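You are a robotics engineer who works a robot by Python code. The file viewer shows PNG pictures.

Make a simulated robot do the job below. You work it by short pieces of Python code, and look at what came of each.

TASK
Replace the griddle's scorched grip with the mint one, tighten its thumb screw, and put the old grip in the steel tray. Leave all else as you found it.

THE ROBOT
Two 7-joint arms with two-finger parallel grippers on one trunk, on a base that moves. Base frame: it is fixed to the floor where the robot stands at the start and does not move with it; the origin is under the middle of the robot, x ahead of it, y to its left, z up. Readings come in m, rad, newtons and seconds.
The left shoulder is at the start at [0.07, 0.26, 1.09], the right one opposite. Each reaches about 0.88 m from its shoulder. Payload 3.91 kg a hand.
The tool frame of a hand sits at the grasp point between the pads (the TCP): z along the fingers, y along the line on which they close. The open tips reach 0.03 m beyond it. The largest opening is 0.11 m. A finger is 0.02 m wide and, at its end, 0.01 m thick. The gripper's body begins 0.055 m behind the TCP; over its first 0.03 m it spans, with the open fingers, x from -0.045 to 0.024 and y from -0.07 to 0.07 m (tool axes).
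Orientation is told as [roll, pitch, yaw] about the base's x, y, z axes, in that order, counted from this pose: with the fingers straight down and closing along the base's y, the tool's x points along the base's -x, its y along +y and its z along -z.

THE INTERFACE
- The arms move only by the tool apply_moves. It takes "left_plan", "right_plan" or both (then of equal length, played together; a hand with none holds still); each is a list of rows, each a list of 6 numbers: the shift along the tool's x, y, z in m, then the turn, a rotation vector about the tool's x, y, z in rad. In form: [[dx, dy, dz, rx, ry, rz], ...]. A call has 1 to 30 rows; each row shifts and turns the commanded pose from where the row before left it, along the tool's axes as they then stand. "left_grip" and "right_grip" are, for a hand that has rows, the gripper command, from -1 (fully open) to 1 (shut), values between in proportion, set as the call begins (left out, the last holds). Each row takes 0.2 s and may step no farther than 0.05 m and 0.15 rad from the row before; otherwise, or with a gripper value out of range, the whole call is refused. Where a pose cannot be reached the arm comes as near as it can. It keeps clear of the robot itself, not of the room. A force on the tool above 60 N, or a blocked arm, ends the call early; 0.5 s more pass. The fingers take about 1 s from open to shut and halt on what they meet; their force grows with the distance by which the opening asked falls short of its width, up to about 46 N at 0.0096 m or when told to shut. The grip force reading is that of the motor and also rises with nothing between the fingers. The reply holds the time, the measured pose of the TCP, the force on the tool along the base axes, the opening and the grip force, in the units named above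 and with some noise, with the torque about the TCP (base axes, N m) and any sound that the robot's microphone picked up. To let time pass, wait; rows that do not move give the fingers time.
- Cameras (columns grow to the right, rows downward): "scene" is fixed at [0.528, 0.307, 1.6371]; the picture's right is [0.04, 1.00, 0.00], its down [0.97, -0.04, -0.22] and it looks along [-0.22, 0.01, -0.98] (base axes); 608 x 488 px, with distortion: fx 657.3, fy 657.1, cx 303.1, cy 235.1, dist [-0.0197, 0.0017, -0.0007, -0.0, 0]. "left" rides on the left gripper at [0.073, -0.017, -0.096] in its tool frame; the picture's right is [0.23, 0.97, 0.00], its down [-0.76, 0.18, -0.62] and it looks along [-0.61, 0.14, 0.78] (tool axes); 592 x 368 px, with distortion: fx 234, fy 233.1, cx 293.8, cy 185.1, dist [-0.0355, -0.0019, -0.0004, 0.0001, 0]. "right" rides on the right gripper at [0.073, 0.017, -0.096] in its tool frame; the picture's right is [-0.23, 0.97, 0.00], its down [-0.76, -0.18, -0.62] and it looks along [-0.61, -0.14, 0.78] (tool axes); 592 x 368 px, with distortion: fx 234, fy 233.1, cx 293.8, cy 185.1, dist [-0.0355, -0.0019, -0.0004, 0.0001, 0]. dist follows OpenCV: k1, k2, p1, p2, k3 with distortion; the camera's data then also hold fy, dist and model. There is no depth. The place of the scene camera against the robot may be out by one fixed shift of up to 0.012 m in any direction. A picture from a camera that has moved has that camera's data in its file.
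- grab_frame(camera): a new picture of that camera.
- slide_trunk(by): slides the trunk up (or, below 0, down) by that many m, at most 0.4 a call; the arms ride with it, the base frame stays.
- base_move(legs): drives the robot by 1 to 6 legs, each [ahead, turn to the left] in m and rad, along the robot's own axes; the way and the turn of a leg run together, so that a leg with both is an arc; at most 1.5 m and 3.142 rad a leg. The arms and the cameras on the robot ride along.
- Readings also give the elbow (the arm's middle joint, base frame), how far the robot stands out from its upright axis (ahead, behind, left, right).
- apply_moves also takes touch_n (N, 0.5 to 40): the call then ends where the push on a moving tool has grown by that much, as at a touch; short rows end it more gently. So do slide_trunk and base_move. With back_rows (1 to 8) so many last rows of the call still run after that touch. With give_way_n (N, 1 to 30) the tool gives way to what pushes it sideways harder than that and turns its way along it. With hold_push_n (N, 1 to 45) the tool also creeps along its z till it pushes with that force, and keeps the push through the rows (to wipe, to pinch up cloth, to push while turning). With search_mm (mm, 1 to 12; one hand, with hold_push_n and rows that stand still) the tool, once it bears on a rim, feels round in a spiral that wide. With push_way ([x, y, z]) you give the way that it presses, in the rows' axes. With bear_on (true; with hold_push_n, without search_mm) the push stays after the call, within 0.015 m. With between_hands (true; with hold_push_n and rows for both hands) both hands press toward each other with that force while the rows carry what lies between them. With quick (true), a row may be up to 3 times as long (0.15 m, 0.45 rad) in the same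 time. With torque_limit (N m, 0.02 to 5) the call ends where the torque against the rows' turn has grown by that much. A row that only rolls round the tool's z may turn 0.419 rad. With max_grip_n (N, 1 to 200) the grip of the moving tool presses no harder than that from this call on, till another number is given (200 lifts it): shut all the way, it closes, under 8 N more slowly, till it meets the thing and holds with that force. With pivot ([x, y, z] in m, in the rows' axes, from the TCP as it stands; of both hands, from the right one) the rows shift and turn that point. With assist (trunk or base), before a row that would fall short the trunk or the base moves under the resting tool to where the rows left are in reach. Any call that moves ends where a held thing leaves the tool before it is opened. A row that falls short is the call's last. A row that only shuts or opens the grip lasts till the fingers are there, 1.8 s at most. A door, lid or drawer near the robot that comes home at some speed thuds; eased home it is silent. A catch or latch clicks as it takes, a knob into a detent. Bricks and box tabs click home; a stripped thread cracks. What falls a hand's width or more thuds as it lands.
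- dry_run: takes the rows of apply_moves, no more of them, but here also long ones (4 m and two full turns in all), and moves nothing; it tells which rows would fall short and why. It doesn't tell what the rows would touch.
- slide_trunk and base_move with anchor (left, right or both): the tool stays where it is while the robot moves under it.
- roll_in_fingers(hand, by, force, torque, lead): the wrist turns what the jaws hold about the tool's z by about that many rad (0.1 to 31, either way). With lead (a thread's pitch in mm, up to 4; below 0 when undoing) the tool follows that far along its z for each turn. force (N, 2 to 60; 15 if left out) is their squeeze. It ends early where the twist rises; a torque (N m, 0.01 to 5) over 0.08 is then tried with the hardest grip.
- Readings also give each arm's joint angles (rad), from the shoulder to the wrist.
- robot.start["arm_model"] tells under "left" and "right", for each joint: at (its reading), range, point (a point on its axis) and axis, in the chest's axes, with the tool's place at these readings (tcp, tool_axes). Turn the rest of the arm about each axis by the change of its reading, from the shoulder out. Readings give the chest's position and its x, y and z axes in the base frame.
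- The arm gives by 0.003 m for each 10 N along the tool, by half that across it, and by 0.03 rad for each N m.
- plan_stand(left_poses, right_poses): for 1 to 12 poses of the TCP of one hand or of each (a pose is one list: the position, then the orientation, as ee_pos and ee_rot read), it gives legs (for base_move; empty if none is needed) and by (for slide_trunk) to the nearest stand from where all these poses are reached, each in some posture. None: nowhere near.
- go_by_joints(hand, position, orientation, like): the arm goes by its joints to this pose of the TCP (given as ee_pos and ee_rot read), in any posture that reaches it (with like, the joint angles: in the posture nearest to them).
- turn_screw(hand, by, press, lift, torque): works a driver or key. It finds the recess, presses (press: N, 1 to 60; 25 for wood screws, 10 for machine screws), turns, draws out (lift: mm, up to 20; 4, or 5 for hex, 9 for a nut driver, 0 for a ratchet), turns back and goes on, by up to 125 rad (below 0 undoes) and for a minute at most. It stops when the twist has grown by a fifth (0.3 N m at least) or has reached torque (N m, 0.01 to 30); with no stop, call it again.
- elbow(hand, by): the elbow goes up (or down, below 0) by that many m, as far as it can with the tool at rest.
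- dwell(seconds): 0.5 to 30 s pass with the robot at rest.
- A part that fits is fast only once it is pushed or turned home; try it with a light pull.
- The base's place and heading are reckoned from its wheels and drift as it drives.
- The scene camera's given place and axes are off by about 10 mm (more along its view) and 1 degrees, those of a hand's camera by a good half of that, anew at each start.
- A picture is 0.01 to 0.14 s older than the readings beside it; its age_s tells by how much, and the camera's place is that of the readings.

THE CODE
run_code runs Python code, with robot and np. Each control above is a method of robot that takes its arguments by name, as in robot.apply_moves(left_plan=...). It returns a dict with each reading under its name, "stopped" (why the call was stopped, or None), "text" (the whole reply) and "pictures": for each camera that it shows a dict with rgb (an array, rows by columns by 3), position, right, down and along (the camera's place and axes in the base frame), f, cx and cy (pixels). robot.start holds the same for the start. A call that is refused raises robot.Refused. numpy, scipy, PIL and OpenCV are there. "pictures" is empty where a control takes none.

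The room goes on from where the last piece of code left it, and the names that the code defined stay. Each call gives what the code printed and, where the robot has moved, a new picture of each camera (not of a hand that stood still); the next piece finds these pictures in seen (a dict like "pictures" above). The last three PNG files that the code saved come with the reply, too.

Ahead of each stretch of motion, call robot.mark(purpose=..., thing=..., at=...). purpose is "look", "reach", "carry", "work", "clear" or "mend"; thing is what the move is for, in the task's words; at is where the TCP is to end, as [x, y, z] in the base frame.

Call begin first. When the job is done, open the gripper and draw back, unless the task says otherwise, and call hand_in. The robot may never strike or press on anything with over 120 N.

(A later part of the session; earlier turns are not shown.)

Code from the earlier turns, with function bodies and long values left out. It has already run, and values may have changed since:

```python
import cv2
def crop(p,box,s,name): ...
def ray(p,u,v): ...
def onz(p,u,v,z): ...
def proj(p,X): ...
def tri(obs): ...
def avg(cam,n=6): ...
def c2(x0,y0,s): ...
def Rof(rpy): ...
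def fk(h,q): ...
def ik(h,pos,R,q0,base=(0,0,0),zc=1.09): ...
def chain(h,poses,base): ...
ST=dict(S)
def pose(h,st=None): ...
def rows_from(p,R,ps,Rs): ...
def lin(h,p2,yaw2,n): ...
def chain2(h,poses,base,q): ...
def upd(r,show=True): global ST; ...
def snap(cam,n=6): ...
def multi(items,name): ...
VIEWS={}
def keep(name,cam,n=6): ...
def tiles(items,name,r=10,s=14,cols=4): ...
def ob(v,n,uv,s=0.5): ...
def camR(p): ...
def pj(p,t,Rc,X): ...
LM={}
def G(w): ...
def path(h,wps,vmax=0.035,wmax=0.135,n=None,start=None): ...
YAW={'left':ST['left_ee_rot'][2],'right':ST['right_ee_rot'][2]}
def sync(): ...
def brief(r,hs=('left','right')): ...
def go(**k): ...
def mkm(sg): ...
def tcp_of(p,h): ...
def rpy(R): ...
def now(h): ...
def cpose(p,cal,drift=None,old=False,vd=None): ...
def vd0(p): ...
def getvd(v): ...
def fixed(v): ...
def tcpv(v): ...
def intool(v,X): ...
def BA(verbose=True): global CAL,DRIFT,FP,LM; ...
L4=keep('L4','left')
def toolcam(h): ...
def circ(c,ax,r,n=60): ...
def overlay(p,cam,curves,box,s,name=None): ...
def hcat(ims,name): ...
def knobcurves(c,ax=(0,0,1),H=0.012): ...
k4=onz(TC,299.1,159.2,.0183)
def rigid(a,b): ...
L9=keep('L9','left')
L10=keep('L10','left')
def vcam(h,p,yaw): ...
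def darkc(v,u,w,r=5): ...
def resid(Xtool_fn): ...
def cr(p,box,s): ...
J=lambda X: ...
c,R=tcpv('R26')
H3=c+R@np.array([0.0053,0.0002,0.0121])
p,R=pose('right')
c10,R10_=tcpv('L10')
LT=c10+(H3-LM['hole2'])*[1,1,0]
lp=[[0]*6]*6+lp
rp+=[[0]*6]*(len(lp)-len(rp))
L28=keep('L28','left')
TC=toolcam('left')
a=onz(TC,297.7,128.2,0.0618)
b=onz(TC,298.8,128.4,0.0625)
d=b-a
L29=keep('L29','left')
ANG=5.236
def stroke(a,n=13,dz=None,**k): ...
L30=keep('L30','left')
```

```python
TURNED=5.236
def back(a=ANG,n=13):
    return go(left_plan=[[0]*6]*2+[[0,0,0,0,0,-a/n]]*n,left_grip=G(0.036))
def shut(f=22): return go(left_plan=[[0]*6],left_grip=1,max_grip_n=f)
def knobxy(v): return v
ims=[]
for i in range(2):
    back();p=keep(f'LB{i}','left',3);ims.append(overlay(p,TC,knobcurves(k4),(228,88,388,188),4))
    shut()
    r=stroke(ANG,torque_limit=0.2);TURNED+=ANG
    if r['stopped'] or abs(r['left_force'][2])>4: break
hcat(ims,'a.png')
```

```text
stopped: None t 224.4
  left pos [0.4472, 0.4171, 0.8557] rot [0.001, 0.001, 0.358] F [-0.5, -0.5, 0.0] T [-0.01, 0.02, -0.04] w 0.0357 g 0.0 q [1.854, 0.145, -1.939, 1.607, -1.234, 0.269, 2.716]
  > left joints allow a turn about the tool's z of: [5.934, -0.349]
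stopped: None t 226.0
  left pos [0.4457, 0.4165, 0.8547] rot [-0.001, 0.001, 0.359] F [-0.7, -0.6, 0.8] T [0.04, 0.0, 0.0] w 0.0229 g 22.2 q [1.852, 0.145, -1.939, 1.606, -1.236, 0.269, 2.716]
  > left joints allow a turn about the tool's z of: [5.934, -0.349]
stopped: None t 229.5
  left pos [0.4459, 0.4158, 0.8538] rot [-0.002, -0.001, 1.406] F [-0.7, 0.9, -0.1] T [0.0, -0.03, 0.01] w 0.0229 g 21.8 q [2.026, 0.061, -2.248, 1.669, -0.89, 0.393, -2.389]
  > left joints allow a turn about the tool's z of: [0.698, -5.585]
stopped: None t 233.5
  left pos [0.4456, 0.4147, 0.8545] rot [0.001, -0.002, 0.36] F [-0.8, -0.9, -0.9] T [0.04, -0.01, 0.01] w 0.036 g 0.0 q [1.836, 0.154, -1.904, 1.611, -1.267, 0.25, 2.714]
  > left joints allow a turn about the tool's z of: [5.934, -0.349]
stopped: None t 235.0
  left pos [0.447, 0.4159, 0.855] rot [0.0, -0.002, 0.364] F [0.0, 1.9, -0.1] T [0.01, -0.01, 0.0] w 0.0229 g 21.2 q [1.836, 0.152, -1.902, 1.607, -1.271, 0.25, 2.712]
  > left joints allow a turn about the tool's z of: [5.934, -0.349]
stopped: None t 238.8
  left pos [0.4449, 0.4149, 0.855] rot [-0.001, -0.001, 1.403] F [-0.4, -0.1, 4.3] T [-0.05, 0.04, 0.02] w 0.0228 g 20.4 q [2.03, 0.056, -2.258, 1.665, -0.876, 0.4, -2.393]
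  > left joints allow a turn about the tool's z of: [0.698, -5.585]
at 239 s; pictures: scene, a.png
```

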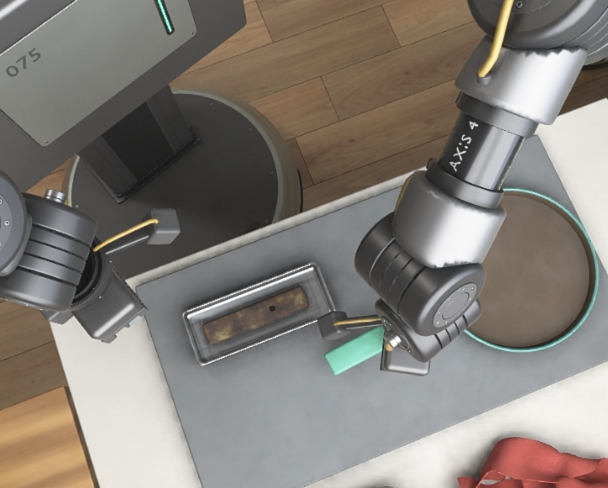

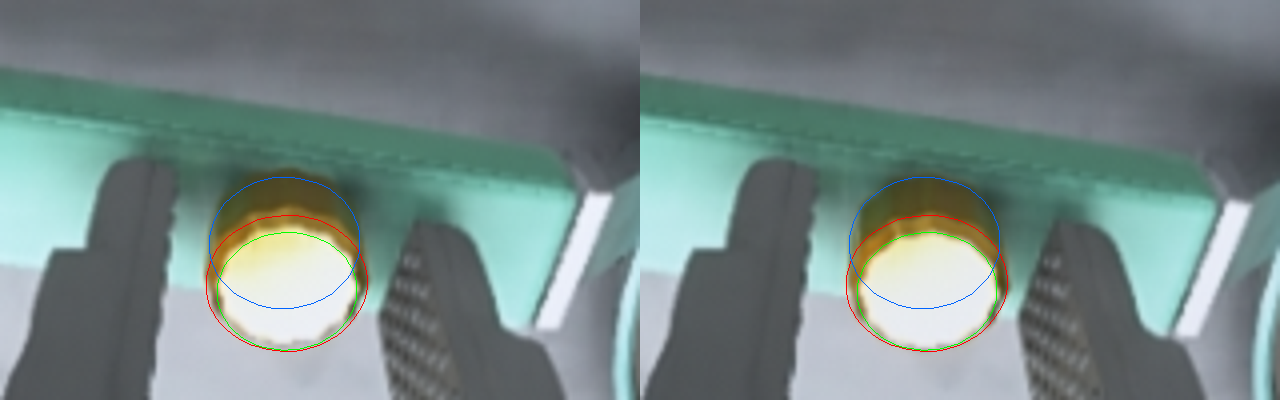

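```python
back();p=keep('LB2','left',6)
def shift(a,b,box,mask=None):
    A_=cv2.cvtColor(VIEWS[a]['rgb'],cv2.COLOR_RGB2GRAY).astype(np.float32);B_=cv2.cvtColor(VIEWS[b]['rgb'],cv2.COLOR_RGB2GRAY).astype(np.float32)
    x0,y0,x1,y1=box;s=8;m=6
    T_=cv2.resize(A_[y0:y1,x0:x1],None,fx=s,fy=s,interpolation=cv2.INTER_CUBIC);I_=cv2.resize(B_[y0-m:y1+m,x0-m:x1+m],None,fx=s,fy=s,interpolation=cv2.INTER_CUBIC)
    res=cv2.matchTemplate(I_,T_,cv2.TM_CCOEFF_NORMED);_,mx,_,loc=cv2.minMaxLoc(res);return np.array(loc)/s-m
for v in('L8','LB1','LB2'):
    k=shift('LB0',v,(281,138,319,178));c=shift('LB0',v,(358,130,386,175));e=shift('LB0',v,(140,90,175,155))
    print(v,'knob',k,'collar',c,'rear',e,'knob-collar',k-c,tcpv(v)[0])
print(tcpv('LB0')[0])
hcat([cr(VIEWS[v],(268,110,398,190),5) for v in('LB0','LB2')],'a.png')
```

```text
stopped: None t 242.9
  left pos [0.4451, 0.4149, 0.8527] rot [0.002, -0.001, 0.359] F [0.4, 0.0, -0.2] T [0.0, 0.0, 0.01] w 0.0358 g 0.0 q [1.834, 0.15, -1.911, 1.607, -1.264, 0.246, 2.71]
  > left joints allow a turn about the tool's z of: [5.934, -0.349]
L8 knob [-0.875  0.5  ] collar [-1.625  0.25 ] rear [-5.25  4.75] knob-collar [0.75 0.25] [0.4493 0.408  0.857 ]
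LB1 knob [0.25  1.375] collar [-0.125  1.75 ] rear [1.375 2.   ] knob-collar [ 0.375 -0.375] [0.4457 0.4147 0.8546]
LB2 knob [-1.75   1.125] collar [-0.5    1.625] rear [-4.25  1.5 ] knob-collar [-1.25 -0.5 ] [0.4461 0.4153 0.8523]
[0.4477 0.4167 0.8556]
at 243 s; pictures: scene, left, a.png
```

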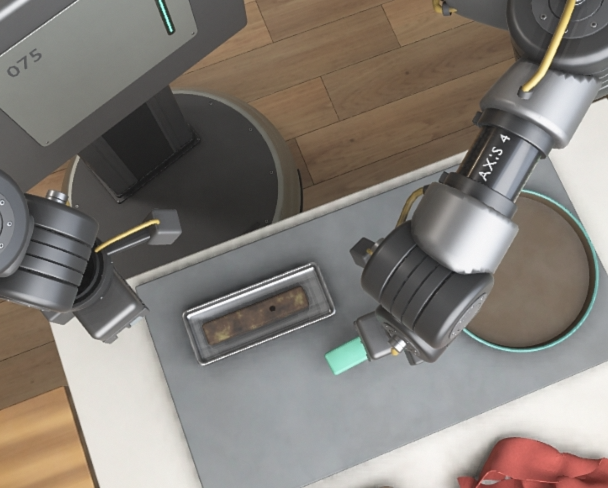

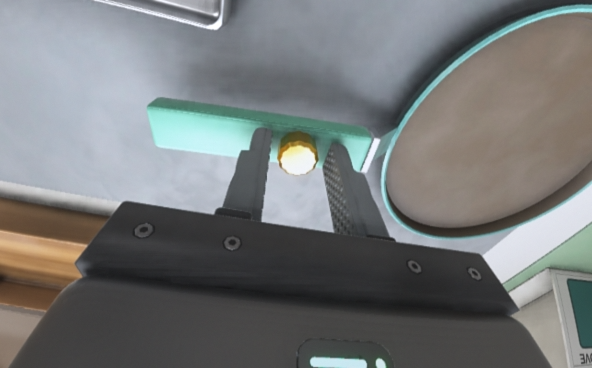

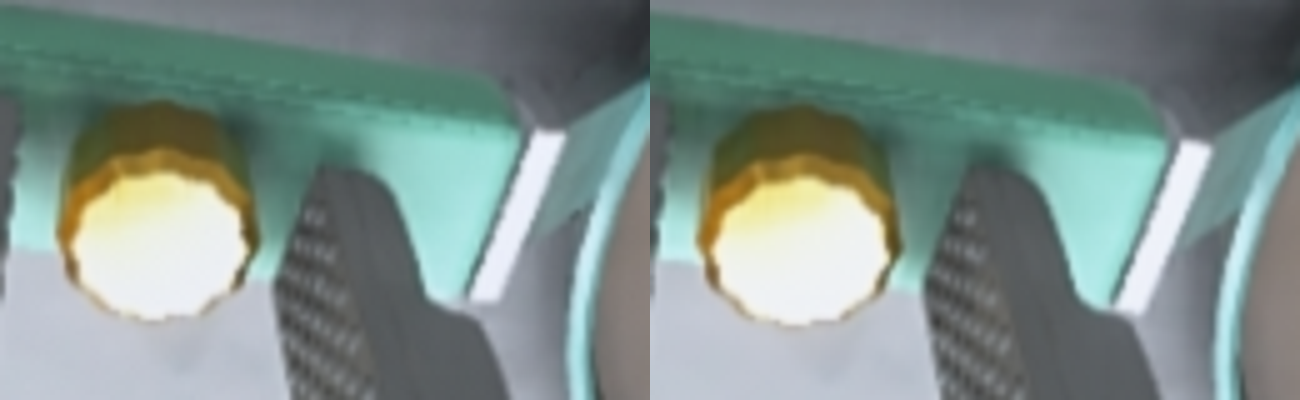

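```python
def back(a=ANG,n=13,up=0.0008):
    return go(left_plan=[[0]*6,[0,0,-up,0,0,0]]+[[0,0,0,0,0,-a/n]]*n,left_grip=G(0.036))
r=go(left_plan=[[0,-0.0004,-0.0015,0,0,0],[0]*6],left_grip=1,max_grip_n=22)
r=stroke(ANG,torque_limit=0.2);TURNED+=ANG
if not r['stopped']:
    back();keep('LB3','left');shut()
    r=stroke(ANG,torque_limit=0.2);TURNED+=ANG
print(TURNED)
L31=keep('L31','left')
if 'LB3' in VIEWS: hcat([cr(VIEWS[v],(268,110,398,190),5) for v in('LB0','LB3')],'a.png')
```

```text
stopped: None t 244.2
  left pos [0.4455, 0.4162, 0.8542] rot [-0.006, 0.001, 0.362] F [2.4, 0.3, 0.8] T [-0.03, 0.06, -0.02] w 0.0229 g 19.5 q [1.833, 0.155, -1.906, 1.606, -1.264, 0.251, 2.709]
  > left joints allow a turn about the tool's z of: [5.934, -0.349]
stopped: None t 247.2
  left pos [0.4465, 0.4169, 0.8538] rot [0.0, 0.0, 1.407] F [0.4, -1.3, 1.7] T [0.14, 0.01, 0.05] w 0.0229 g 19.3 q [2.011, 0.072, -2.222, 1.663, -0.918, 0.384, -2.402]
  > left joints allow a turn about the tool's z of: [0.698, -5.585]
stopped: None t 250.8
  left pos [0.4465, 0.4168, 0.8539] rot [0.001, 0.0, 0.361] F [-0.5, -0.1, 0.3] T [0.02, -0.02, 0.0] w 0.0357 g 0.0 q [1.854, 0.145, -1.941, 1.609, -1.232, 0.269, 2.717]
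  > left joints allow a turn about the tool's z of: [5.934, -0.349]
stopped: None t 252.3
  left pos [0.4464, 0.4168, 0.8539] rot [-0.001, 0.002, 0.361] F [-0.7, 0.2, 0.8] T [0.0, -0.02, 0.02] w 0.0227 g 21.8 q [1.854, 0.147, -1.937, 1.609, -1.236, 0.269, 2.719]
  > left joints allow a turn about the tool's z of: [5.934, -0.349]
stopped: stopped in row 13 (left hand): the torque grew by the amount asked; the commanded pose is now the measured one t 255.3
  left pos [0.4464, 0.4158, 0.8536] rot [-0.002, -0.001, 2.118] F [2.0, 1.2, 0.8] T [-0.15, -0.03, -0.09] w 0.0229 g 20.1 q [2.014, 0.063, -2.234, 1.66, -0.908, 0.386, -1.686]
  > left joints allow a turn about the tool's z of: [1.396, -4.887]
  > stopped in row 13 (left hand): the torque grew by the amount asked; the commanded pose is now the measured one
26.18
at 255 s; pictures: scene, left, a.png
```

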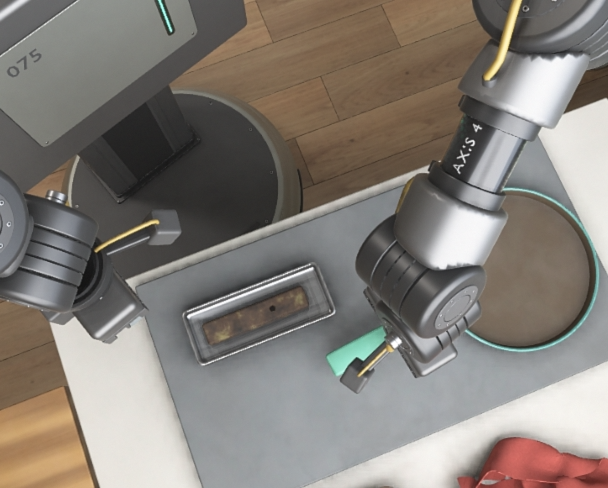

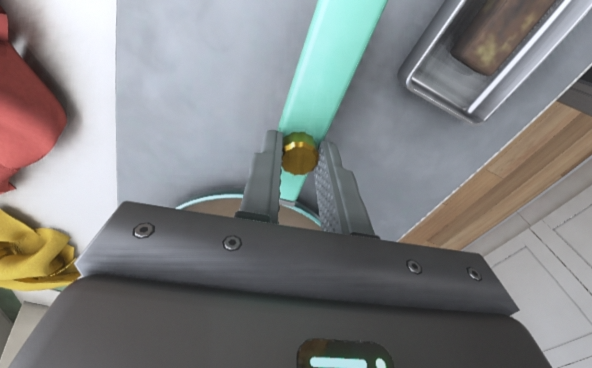

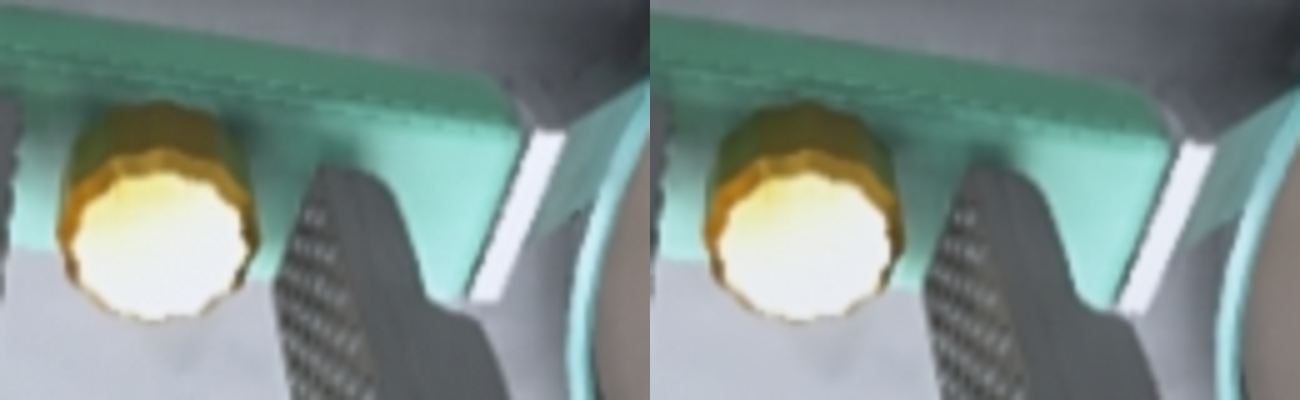

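```python
S31=keep('S31','scene')
r=go(left_plan=[[0]*6]*2,left_grip=1,max_grip_n=200)
r=go(left_plan=[[0,0,0,0,0,0.05]]*16,torque_limit=0.4)
L32=keep('L32','left');S32=keep('S32','scene')
hcat([cr(L31,(228,88,388,228),4),cr(L32,(228,88,388,228),4)],'a.png')
print(shift('S31','S32',(322,345,342,380)),shift('S31','S32',(560,290,598,335)))
```

```text
stopped: None t 256.0
  left pos [0.446, 0.4156, 0.8536] rot [0.0, -0.003, 2.123] F [2.4, -0.3, -0.5] T [-0.08, -0.03, -0.01] w 0.0223 g 44.5 q [2.014, 0.063, -2.234, 1.662, -0.908, 0.386, -1.682]
  > left joints allow a turn about the tool's z of: [1.396, -4.887]
stopped: stopped in row 7 (left hand): the torque grew by the amount asked; the commanded pose is now the measured one t 258.9
  left pos [0.4453, 0.4164, 0.8523] rot [0.004, -0.001, 1.818] F [-0.2, -0.7, 0.4] T [0.23, 0.06, -0.08] w 0.0223 g 44.5 q [2.007, 0.068, -2.222, 1.662, -0.923, 0.382, -1.991]
  > left joints allow a turn about the tool's z of: [1.047, -5.061]
  > stopped in row 7 (left hand): the torque grew by the amount asked; the commanded pose is now the measured one
[6. 6.] [0.125 0.125]
at 259 s; pictures: scene, left, a.png
```

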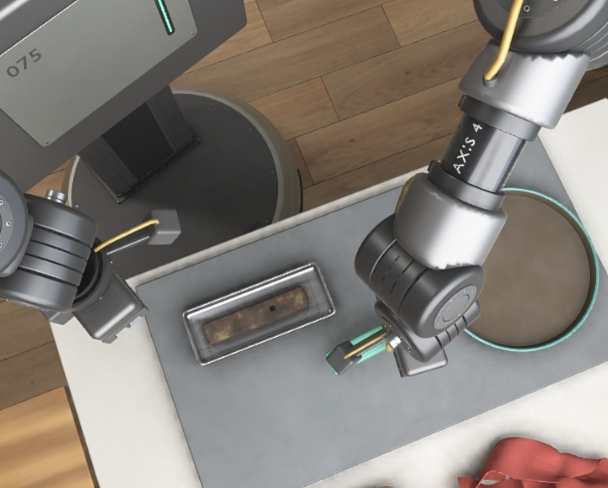

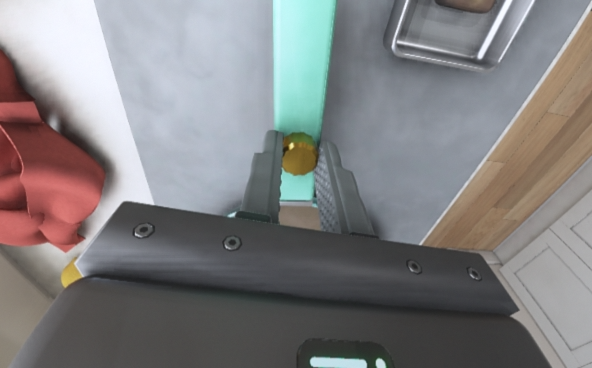

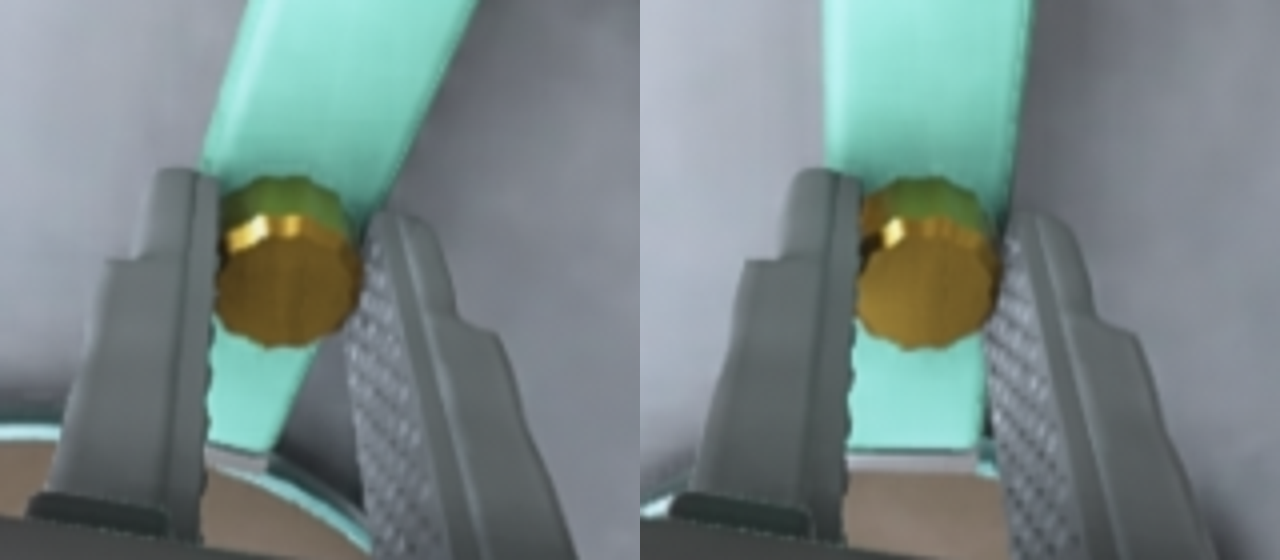

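```python
hcat([cr(L31,(274,125,326,182),12),cr(L32,(274,125,326,182),12)],'a.png')
def lobes(v,c):
    im=VIEWS[v]['rgb'].astype(np.float32);out=[]
    return out
# knob height from the collar and the grip's edges in the last view
f=fixed('L32');print(tcpv('L32')[0])
hcat([cr(L32,(262,0,345,215),5),cr(L4,(262,0,355,215),5)],'b.png')
for z in(0.017,0.018,0.019,0.020,0.021): print(z,onz(TC,299.4,156.2,z))
```

```text
[0.4456 0.4158 0.8528]
0.017 [ 0.0028 -0.0004  0.017 ]
0.018 [ 0.0022 -0.0002  0.018 ]
0.019 [ 0.0017 -0.0001  0.019 ]
0.02 [0.0011 0.0001 0.02  ]
0.021 [0.0005 0.0003 0.021 ]
at 259 s; pictures: a.png, b.png
```

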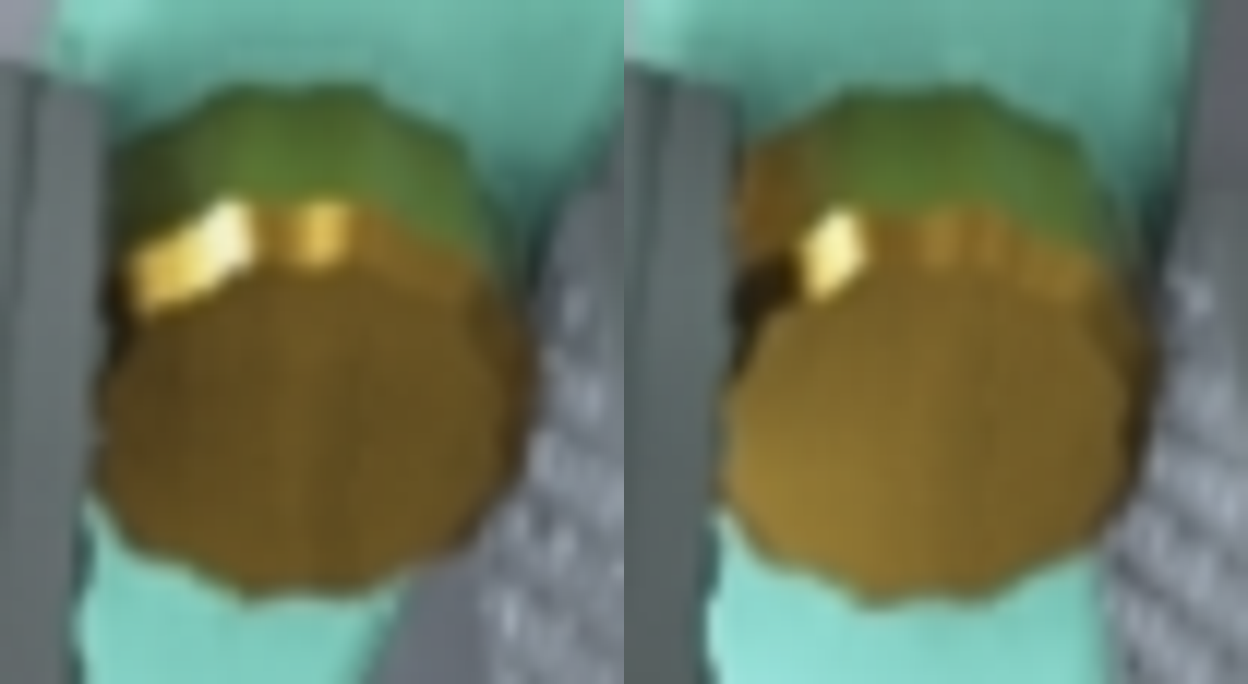

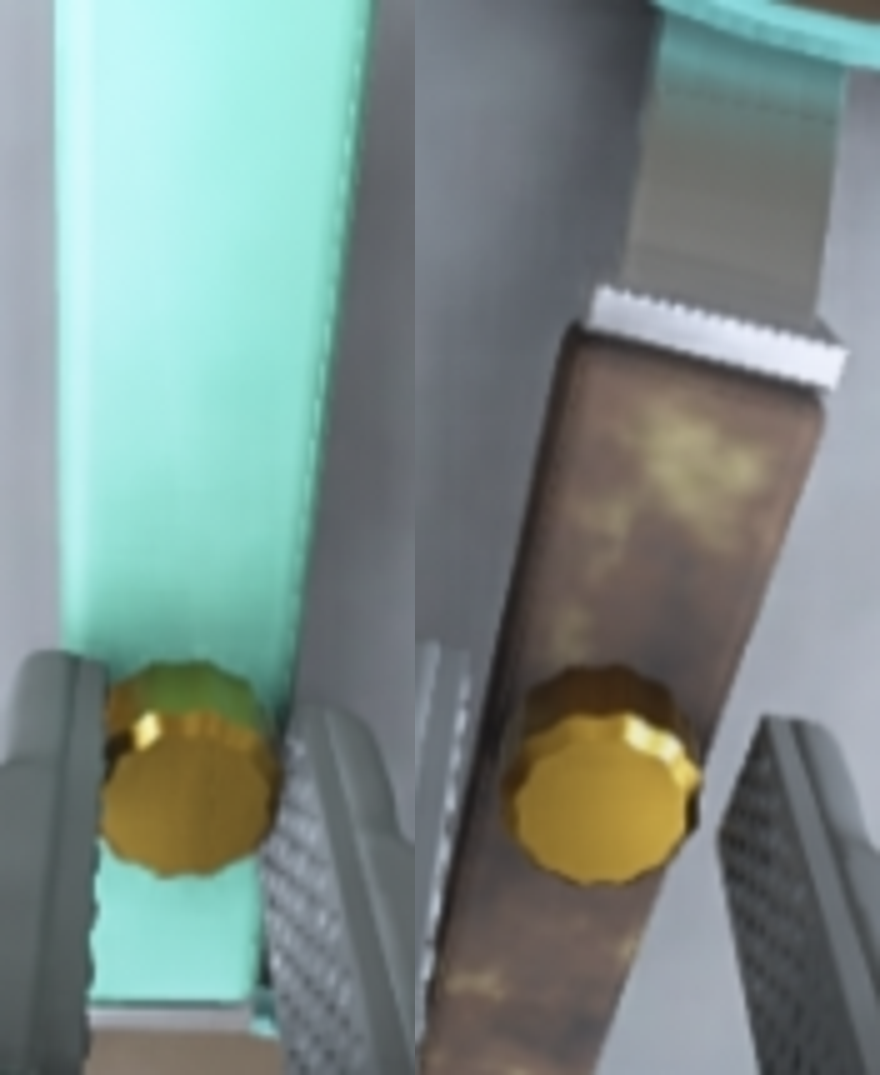

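```python
for i in range(4):
    r=go(left_plan=[[0,0,0,0,0,0.025]]*2+[[0]*6]*2)
    if r['left_ft_torque'][2]>0.45: break
L33=keep('L33','left');S33=keep('S33','scene')
print(shift('S32','S33',(560,290,598,335)))
hcat([cr(L32,(274,125,326,182),12),cr(L33,(274,125,326,182),12)],'a.png')
```

```text
stopped: None t 259.7
  left pos [0.445, 0.4163, 0.8522] rot [0.001, -0.001, 1.787] F [-1.5, -0.9, 1.2] T [0.06, -0.06, 0.33] w 0.0223 g 43.9 q [2.009, 0.066, -2.225, 1.662, -0.918, 0.384, -2.019]
  > left joints allow a turn about the tool's z of: [1.047, -5.236]
stopped: None t 260.6
  left pos [0.4451, 0.416, 0.8522] rot [0.003, -0.003, 1.738] F [-3.3, -0.4, 0.0] T [-0.06, 0.02, 0.42] w 0.0223 g 44.2 q [2.012, 0.061, -2.232, 1.66, -0.913, 0.389, -2.065]
  > left joints allow a turn about the tool's z of: [1.047, -5.236]
stopped: None t 261.6
  left pos [0.4455, 0.4163, 0.8522] rot [0.006, -0.004, 1.687] F [-1.4, -1.2, -0.1] T [0.03, -0.19, 0.43] w 0.0223 g 44.4 q [2.016, 0.058, -2.239, 1.66, -0.906, 0.393, -2.114]
  > left joints allow a turn about the tool's z of: [1.047, -5.236]
stopped: None t 262.4
  left pos [0.4455, 0.4166, 0.8522] rot [0.006, -0.005, 1.64] F [-2.6, -1.7, 0.0] T [0.13, -0.1, 0.36] w 0.0223 g 44.5 q [2.019, 0.056, -2.246, 1.66, -0.897, 0.396, -2.159]
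  > left joints allow a turn about the tool's z of: [0.873, -5.236]
[2.625 3.5  ]
at 262 s; pictures: scene, left, a.png
```

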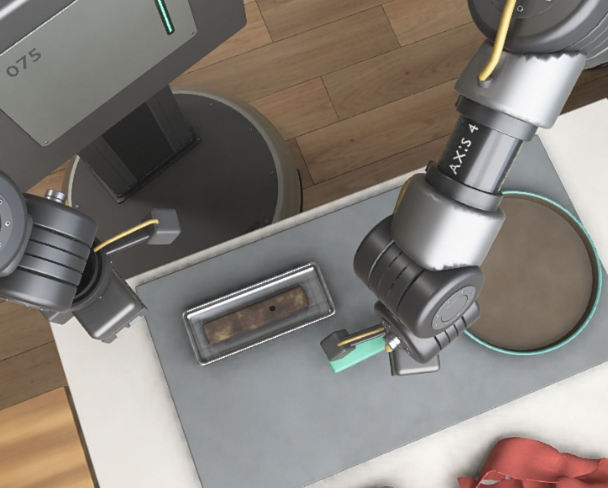

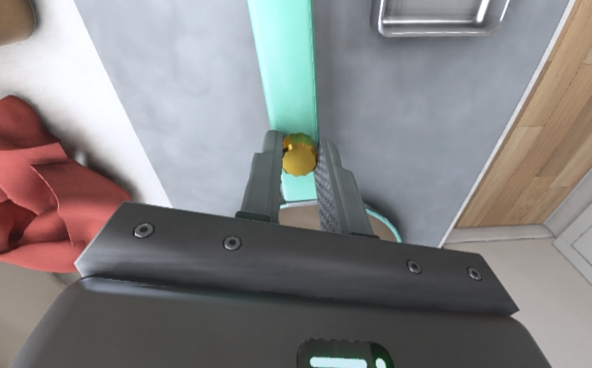

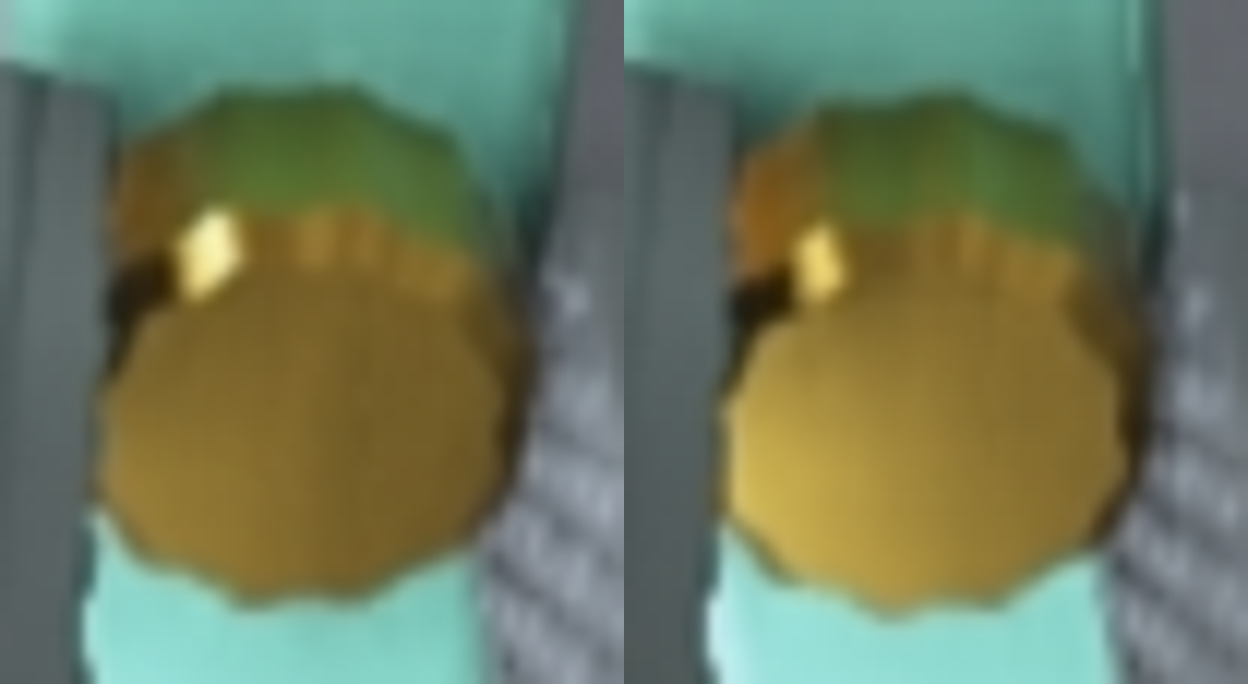

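```python
robot.mark(purpose='clear',thing='thumb screw',at=[0.27,0.56,1.03])
YAW['left']=ST['left_ee_rot'][2]-2*np.pi
p,R=pose('left');y=YAW['left']
lp=[[0]*6]*3+path('left',[[p[0],p[1],0.89,y],[0.40,0.45,0.97,y+0.1],[0.27,0.56,1.03,y+0.3]],vmax=0.03)
print(robot.dry_run(left_plan=lp)['text'])
r=go(left_plan=lp,left_grip=G(0.06))
S34=keep('S34','scene');L34=keep('L34','left')
hcat([cr(VIEWS['S0'],(170,170,608,470),3)],'a.png');hcat([cr(S34,(170,170,608,470),3)],'b.png')
hcat([cr(VIEWS['S0'],(305,290,455,390),4),cr(S34,(305,290,455,390),4)],'c.png')
```

```text
every row is in reach
stopped: None t 266.4
  left pos [0.2732, 0.5606, 1.0294] rot [-0.004, 0.007, 1.926] F [0.7, 0.6, -0.3] T [0.0, 0.0, 0.02] w 0.0596 g 0.0 q [2.459, 0.6, -2.272, 1.908, -1.21, 0.62, -2.288]
  > left joints allow a turn about the tool's z of: [0.698, -5.236]
at 266 s; pictures: scene, left, a.png, b.png, c.png
```

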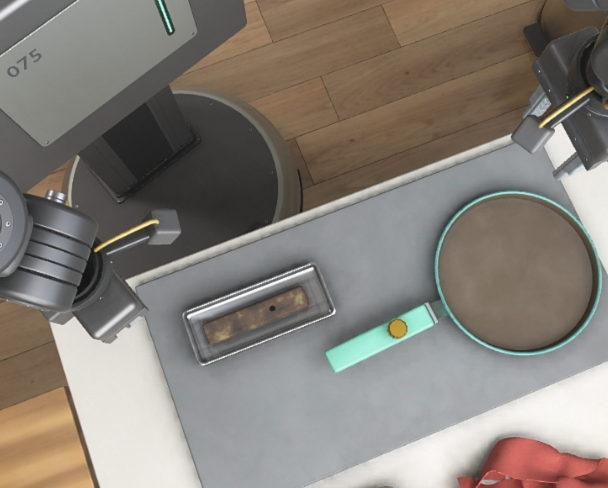

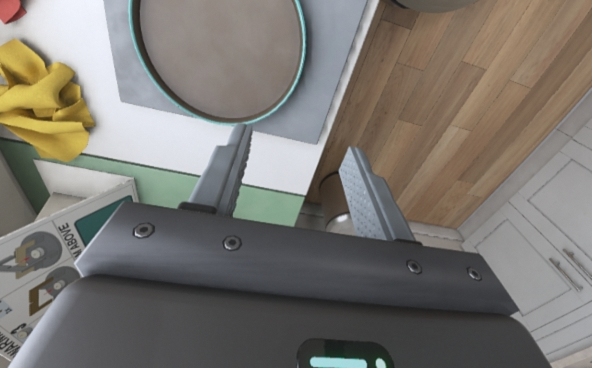

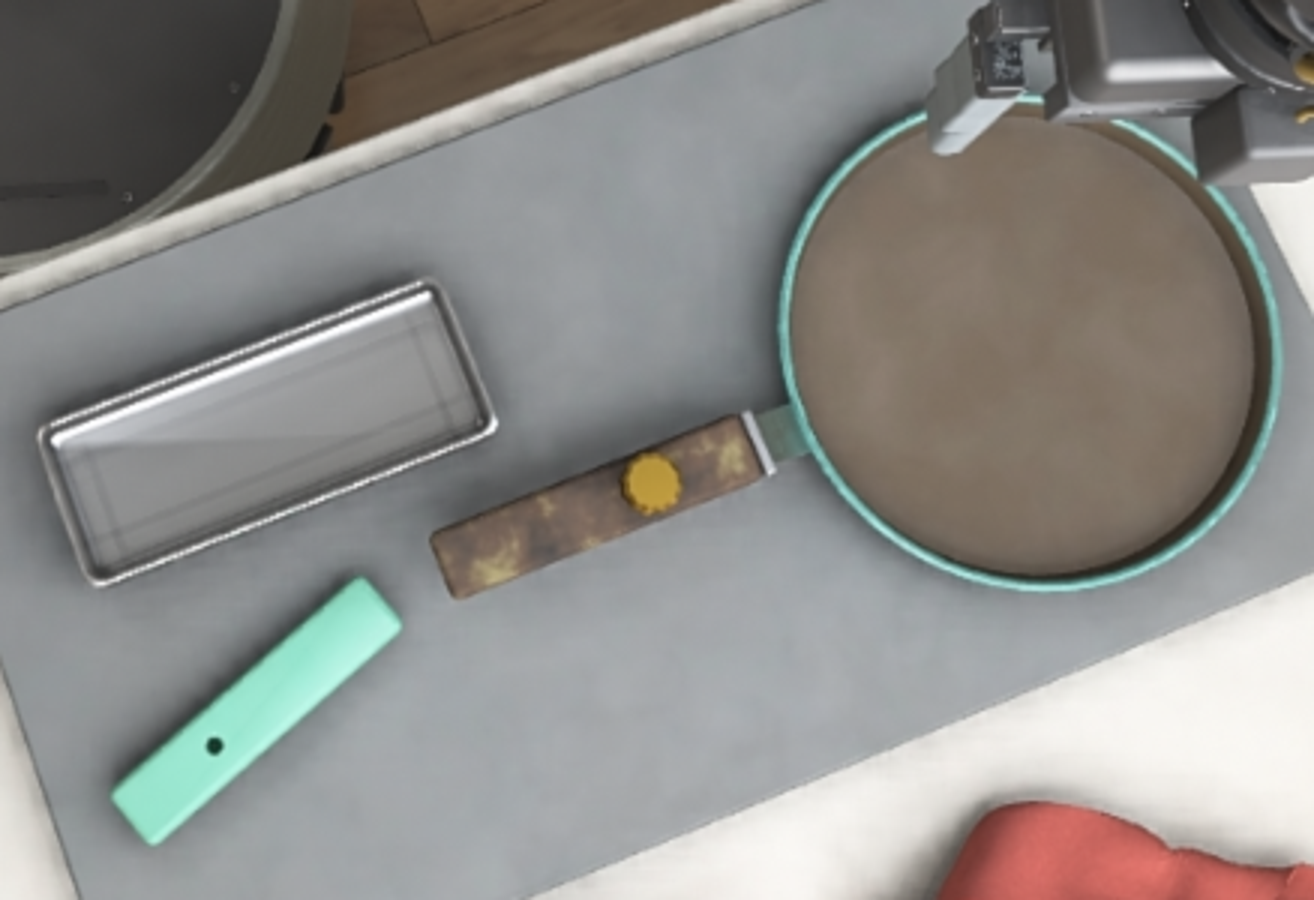

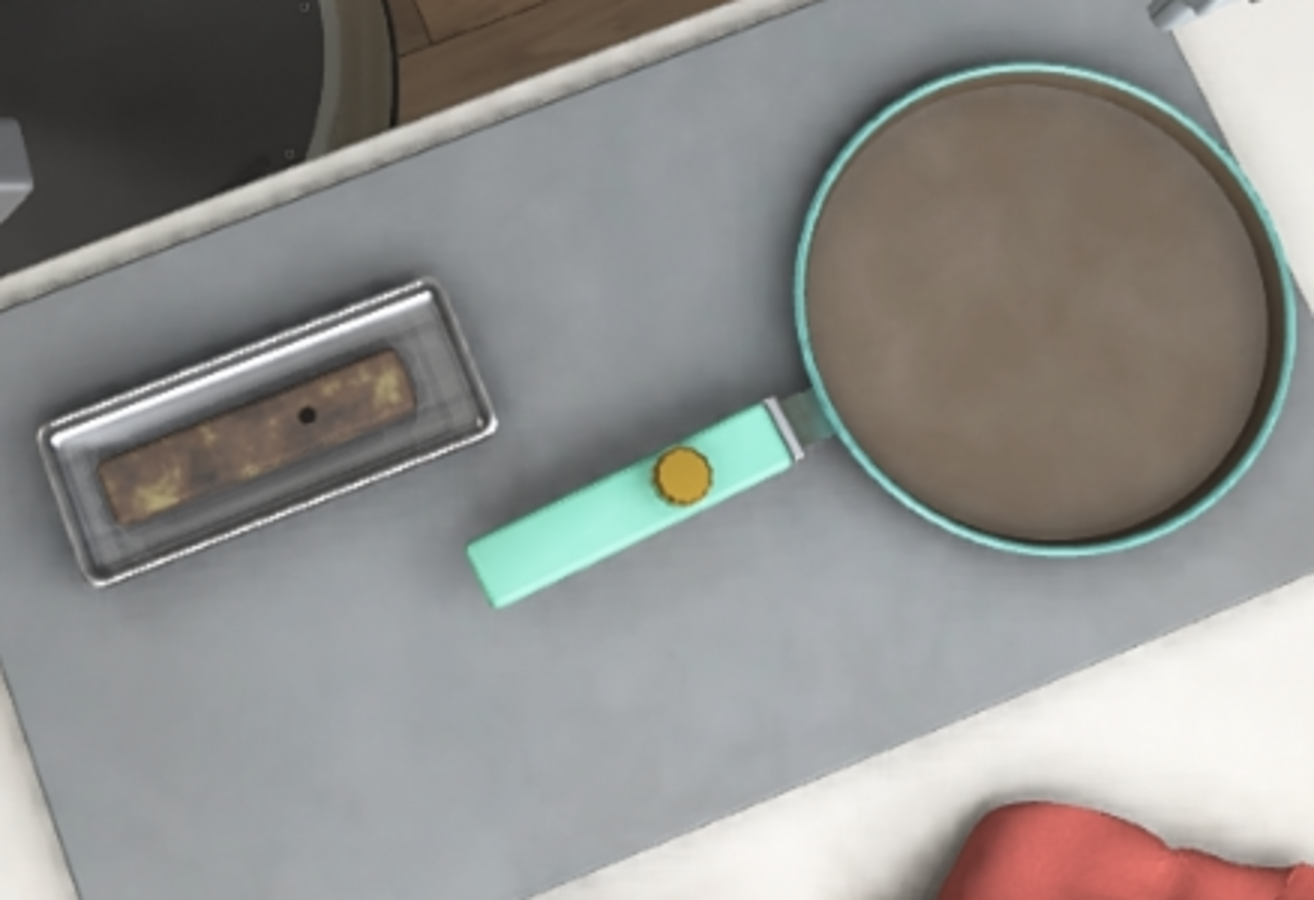

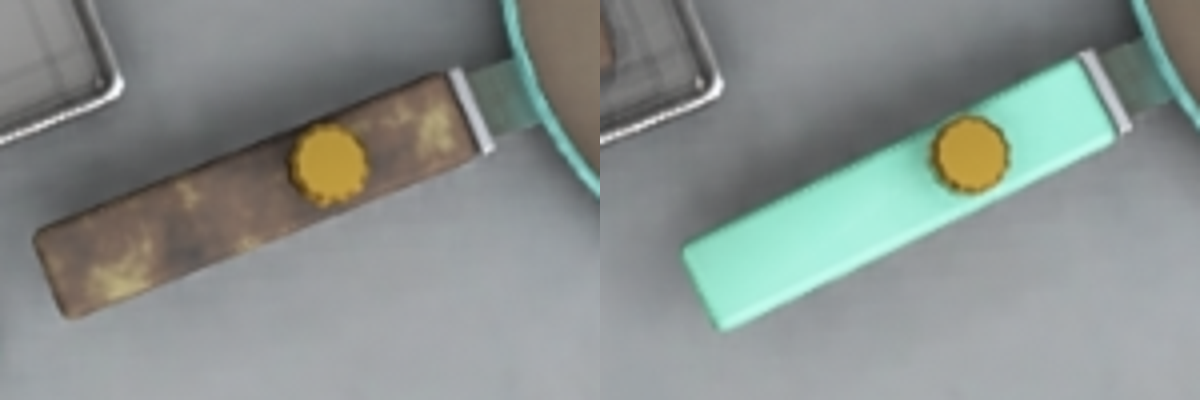

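Request:
hand_in()

```text
Handed in.
```

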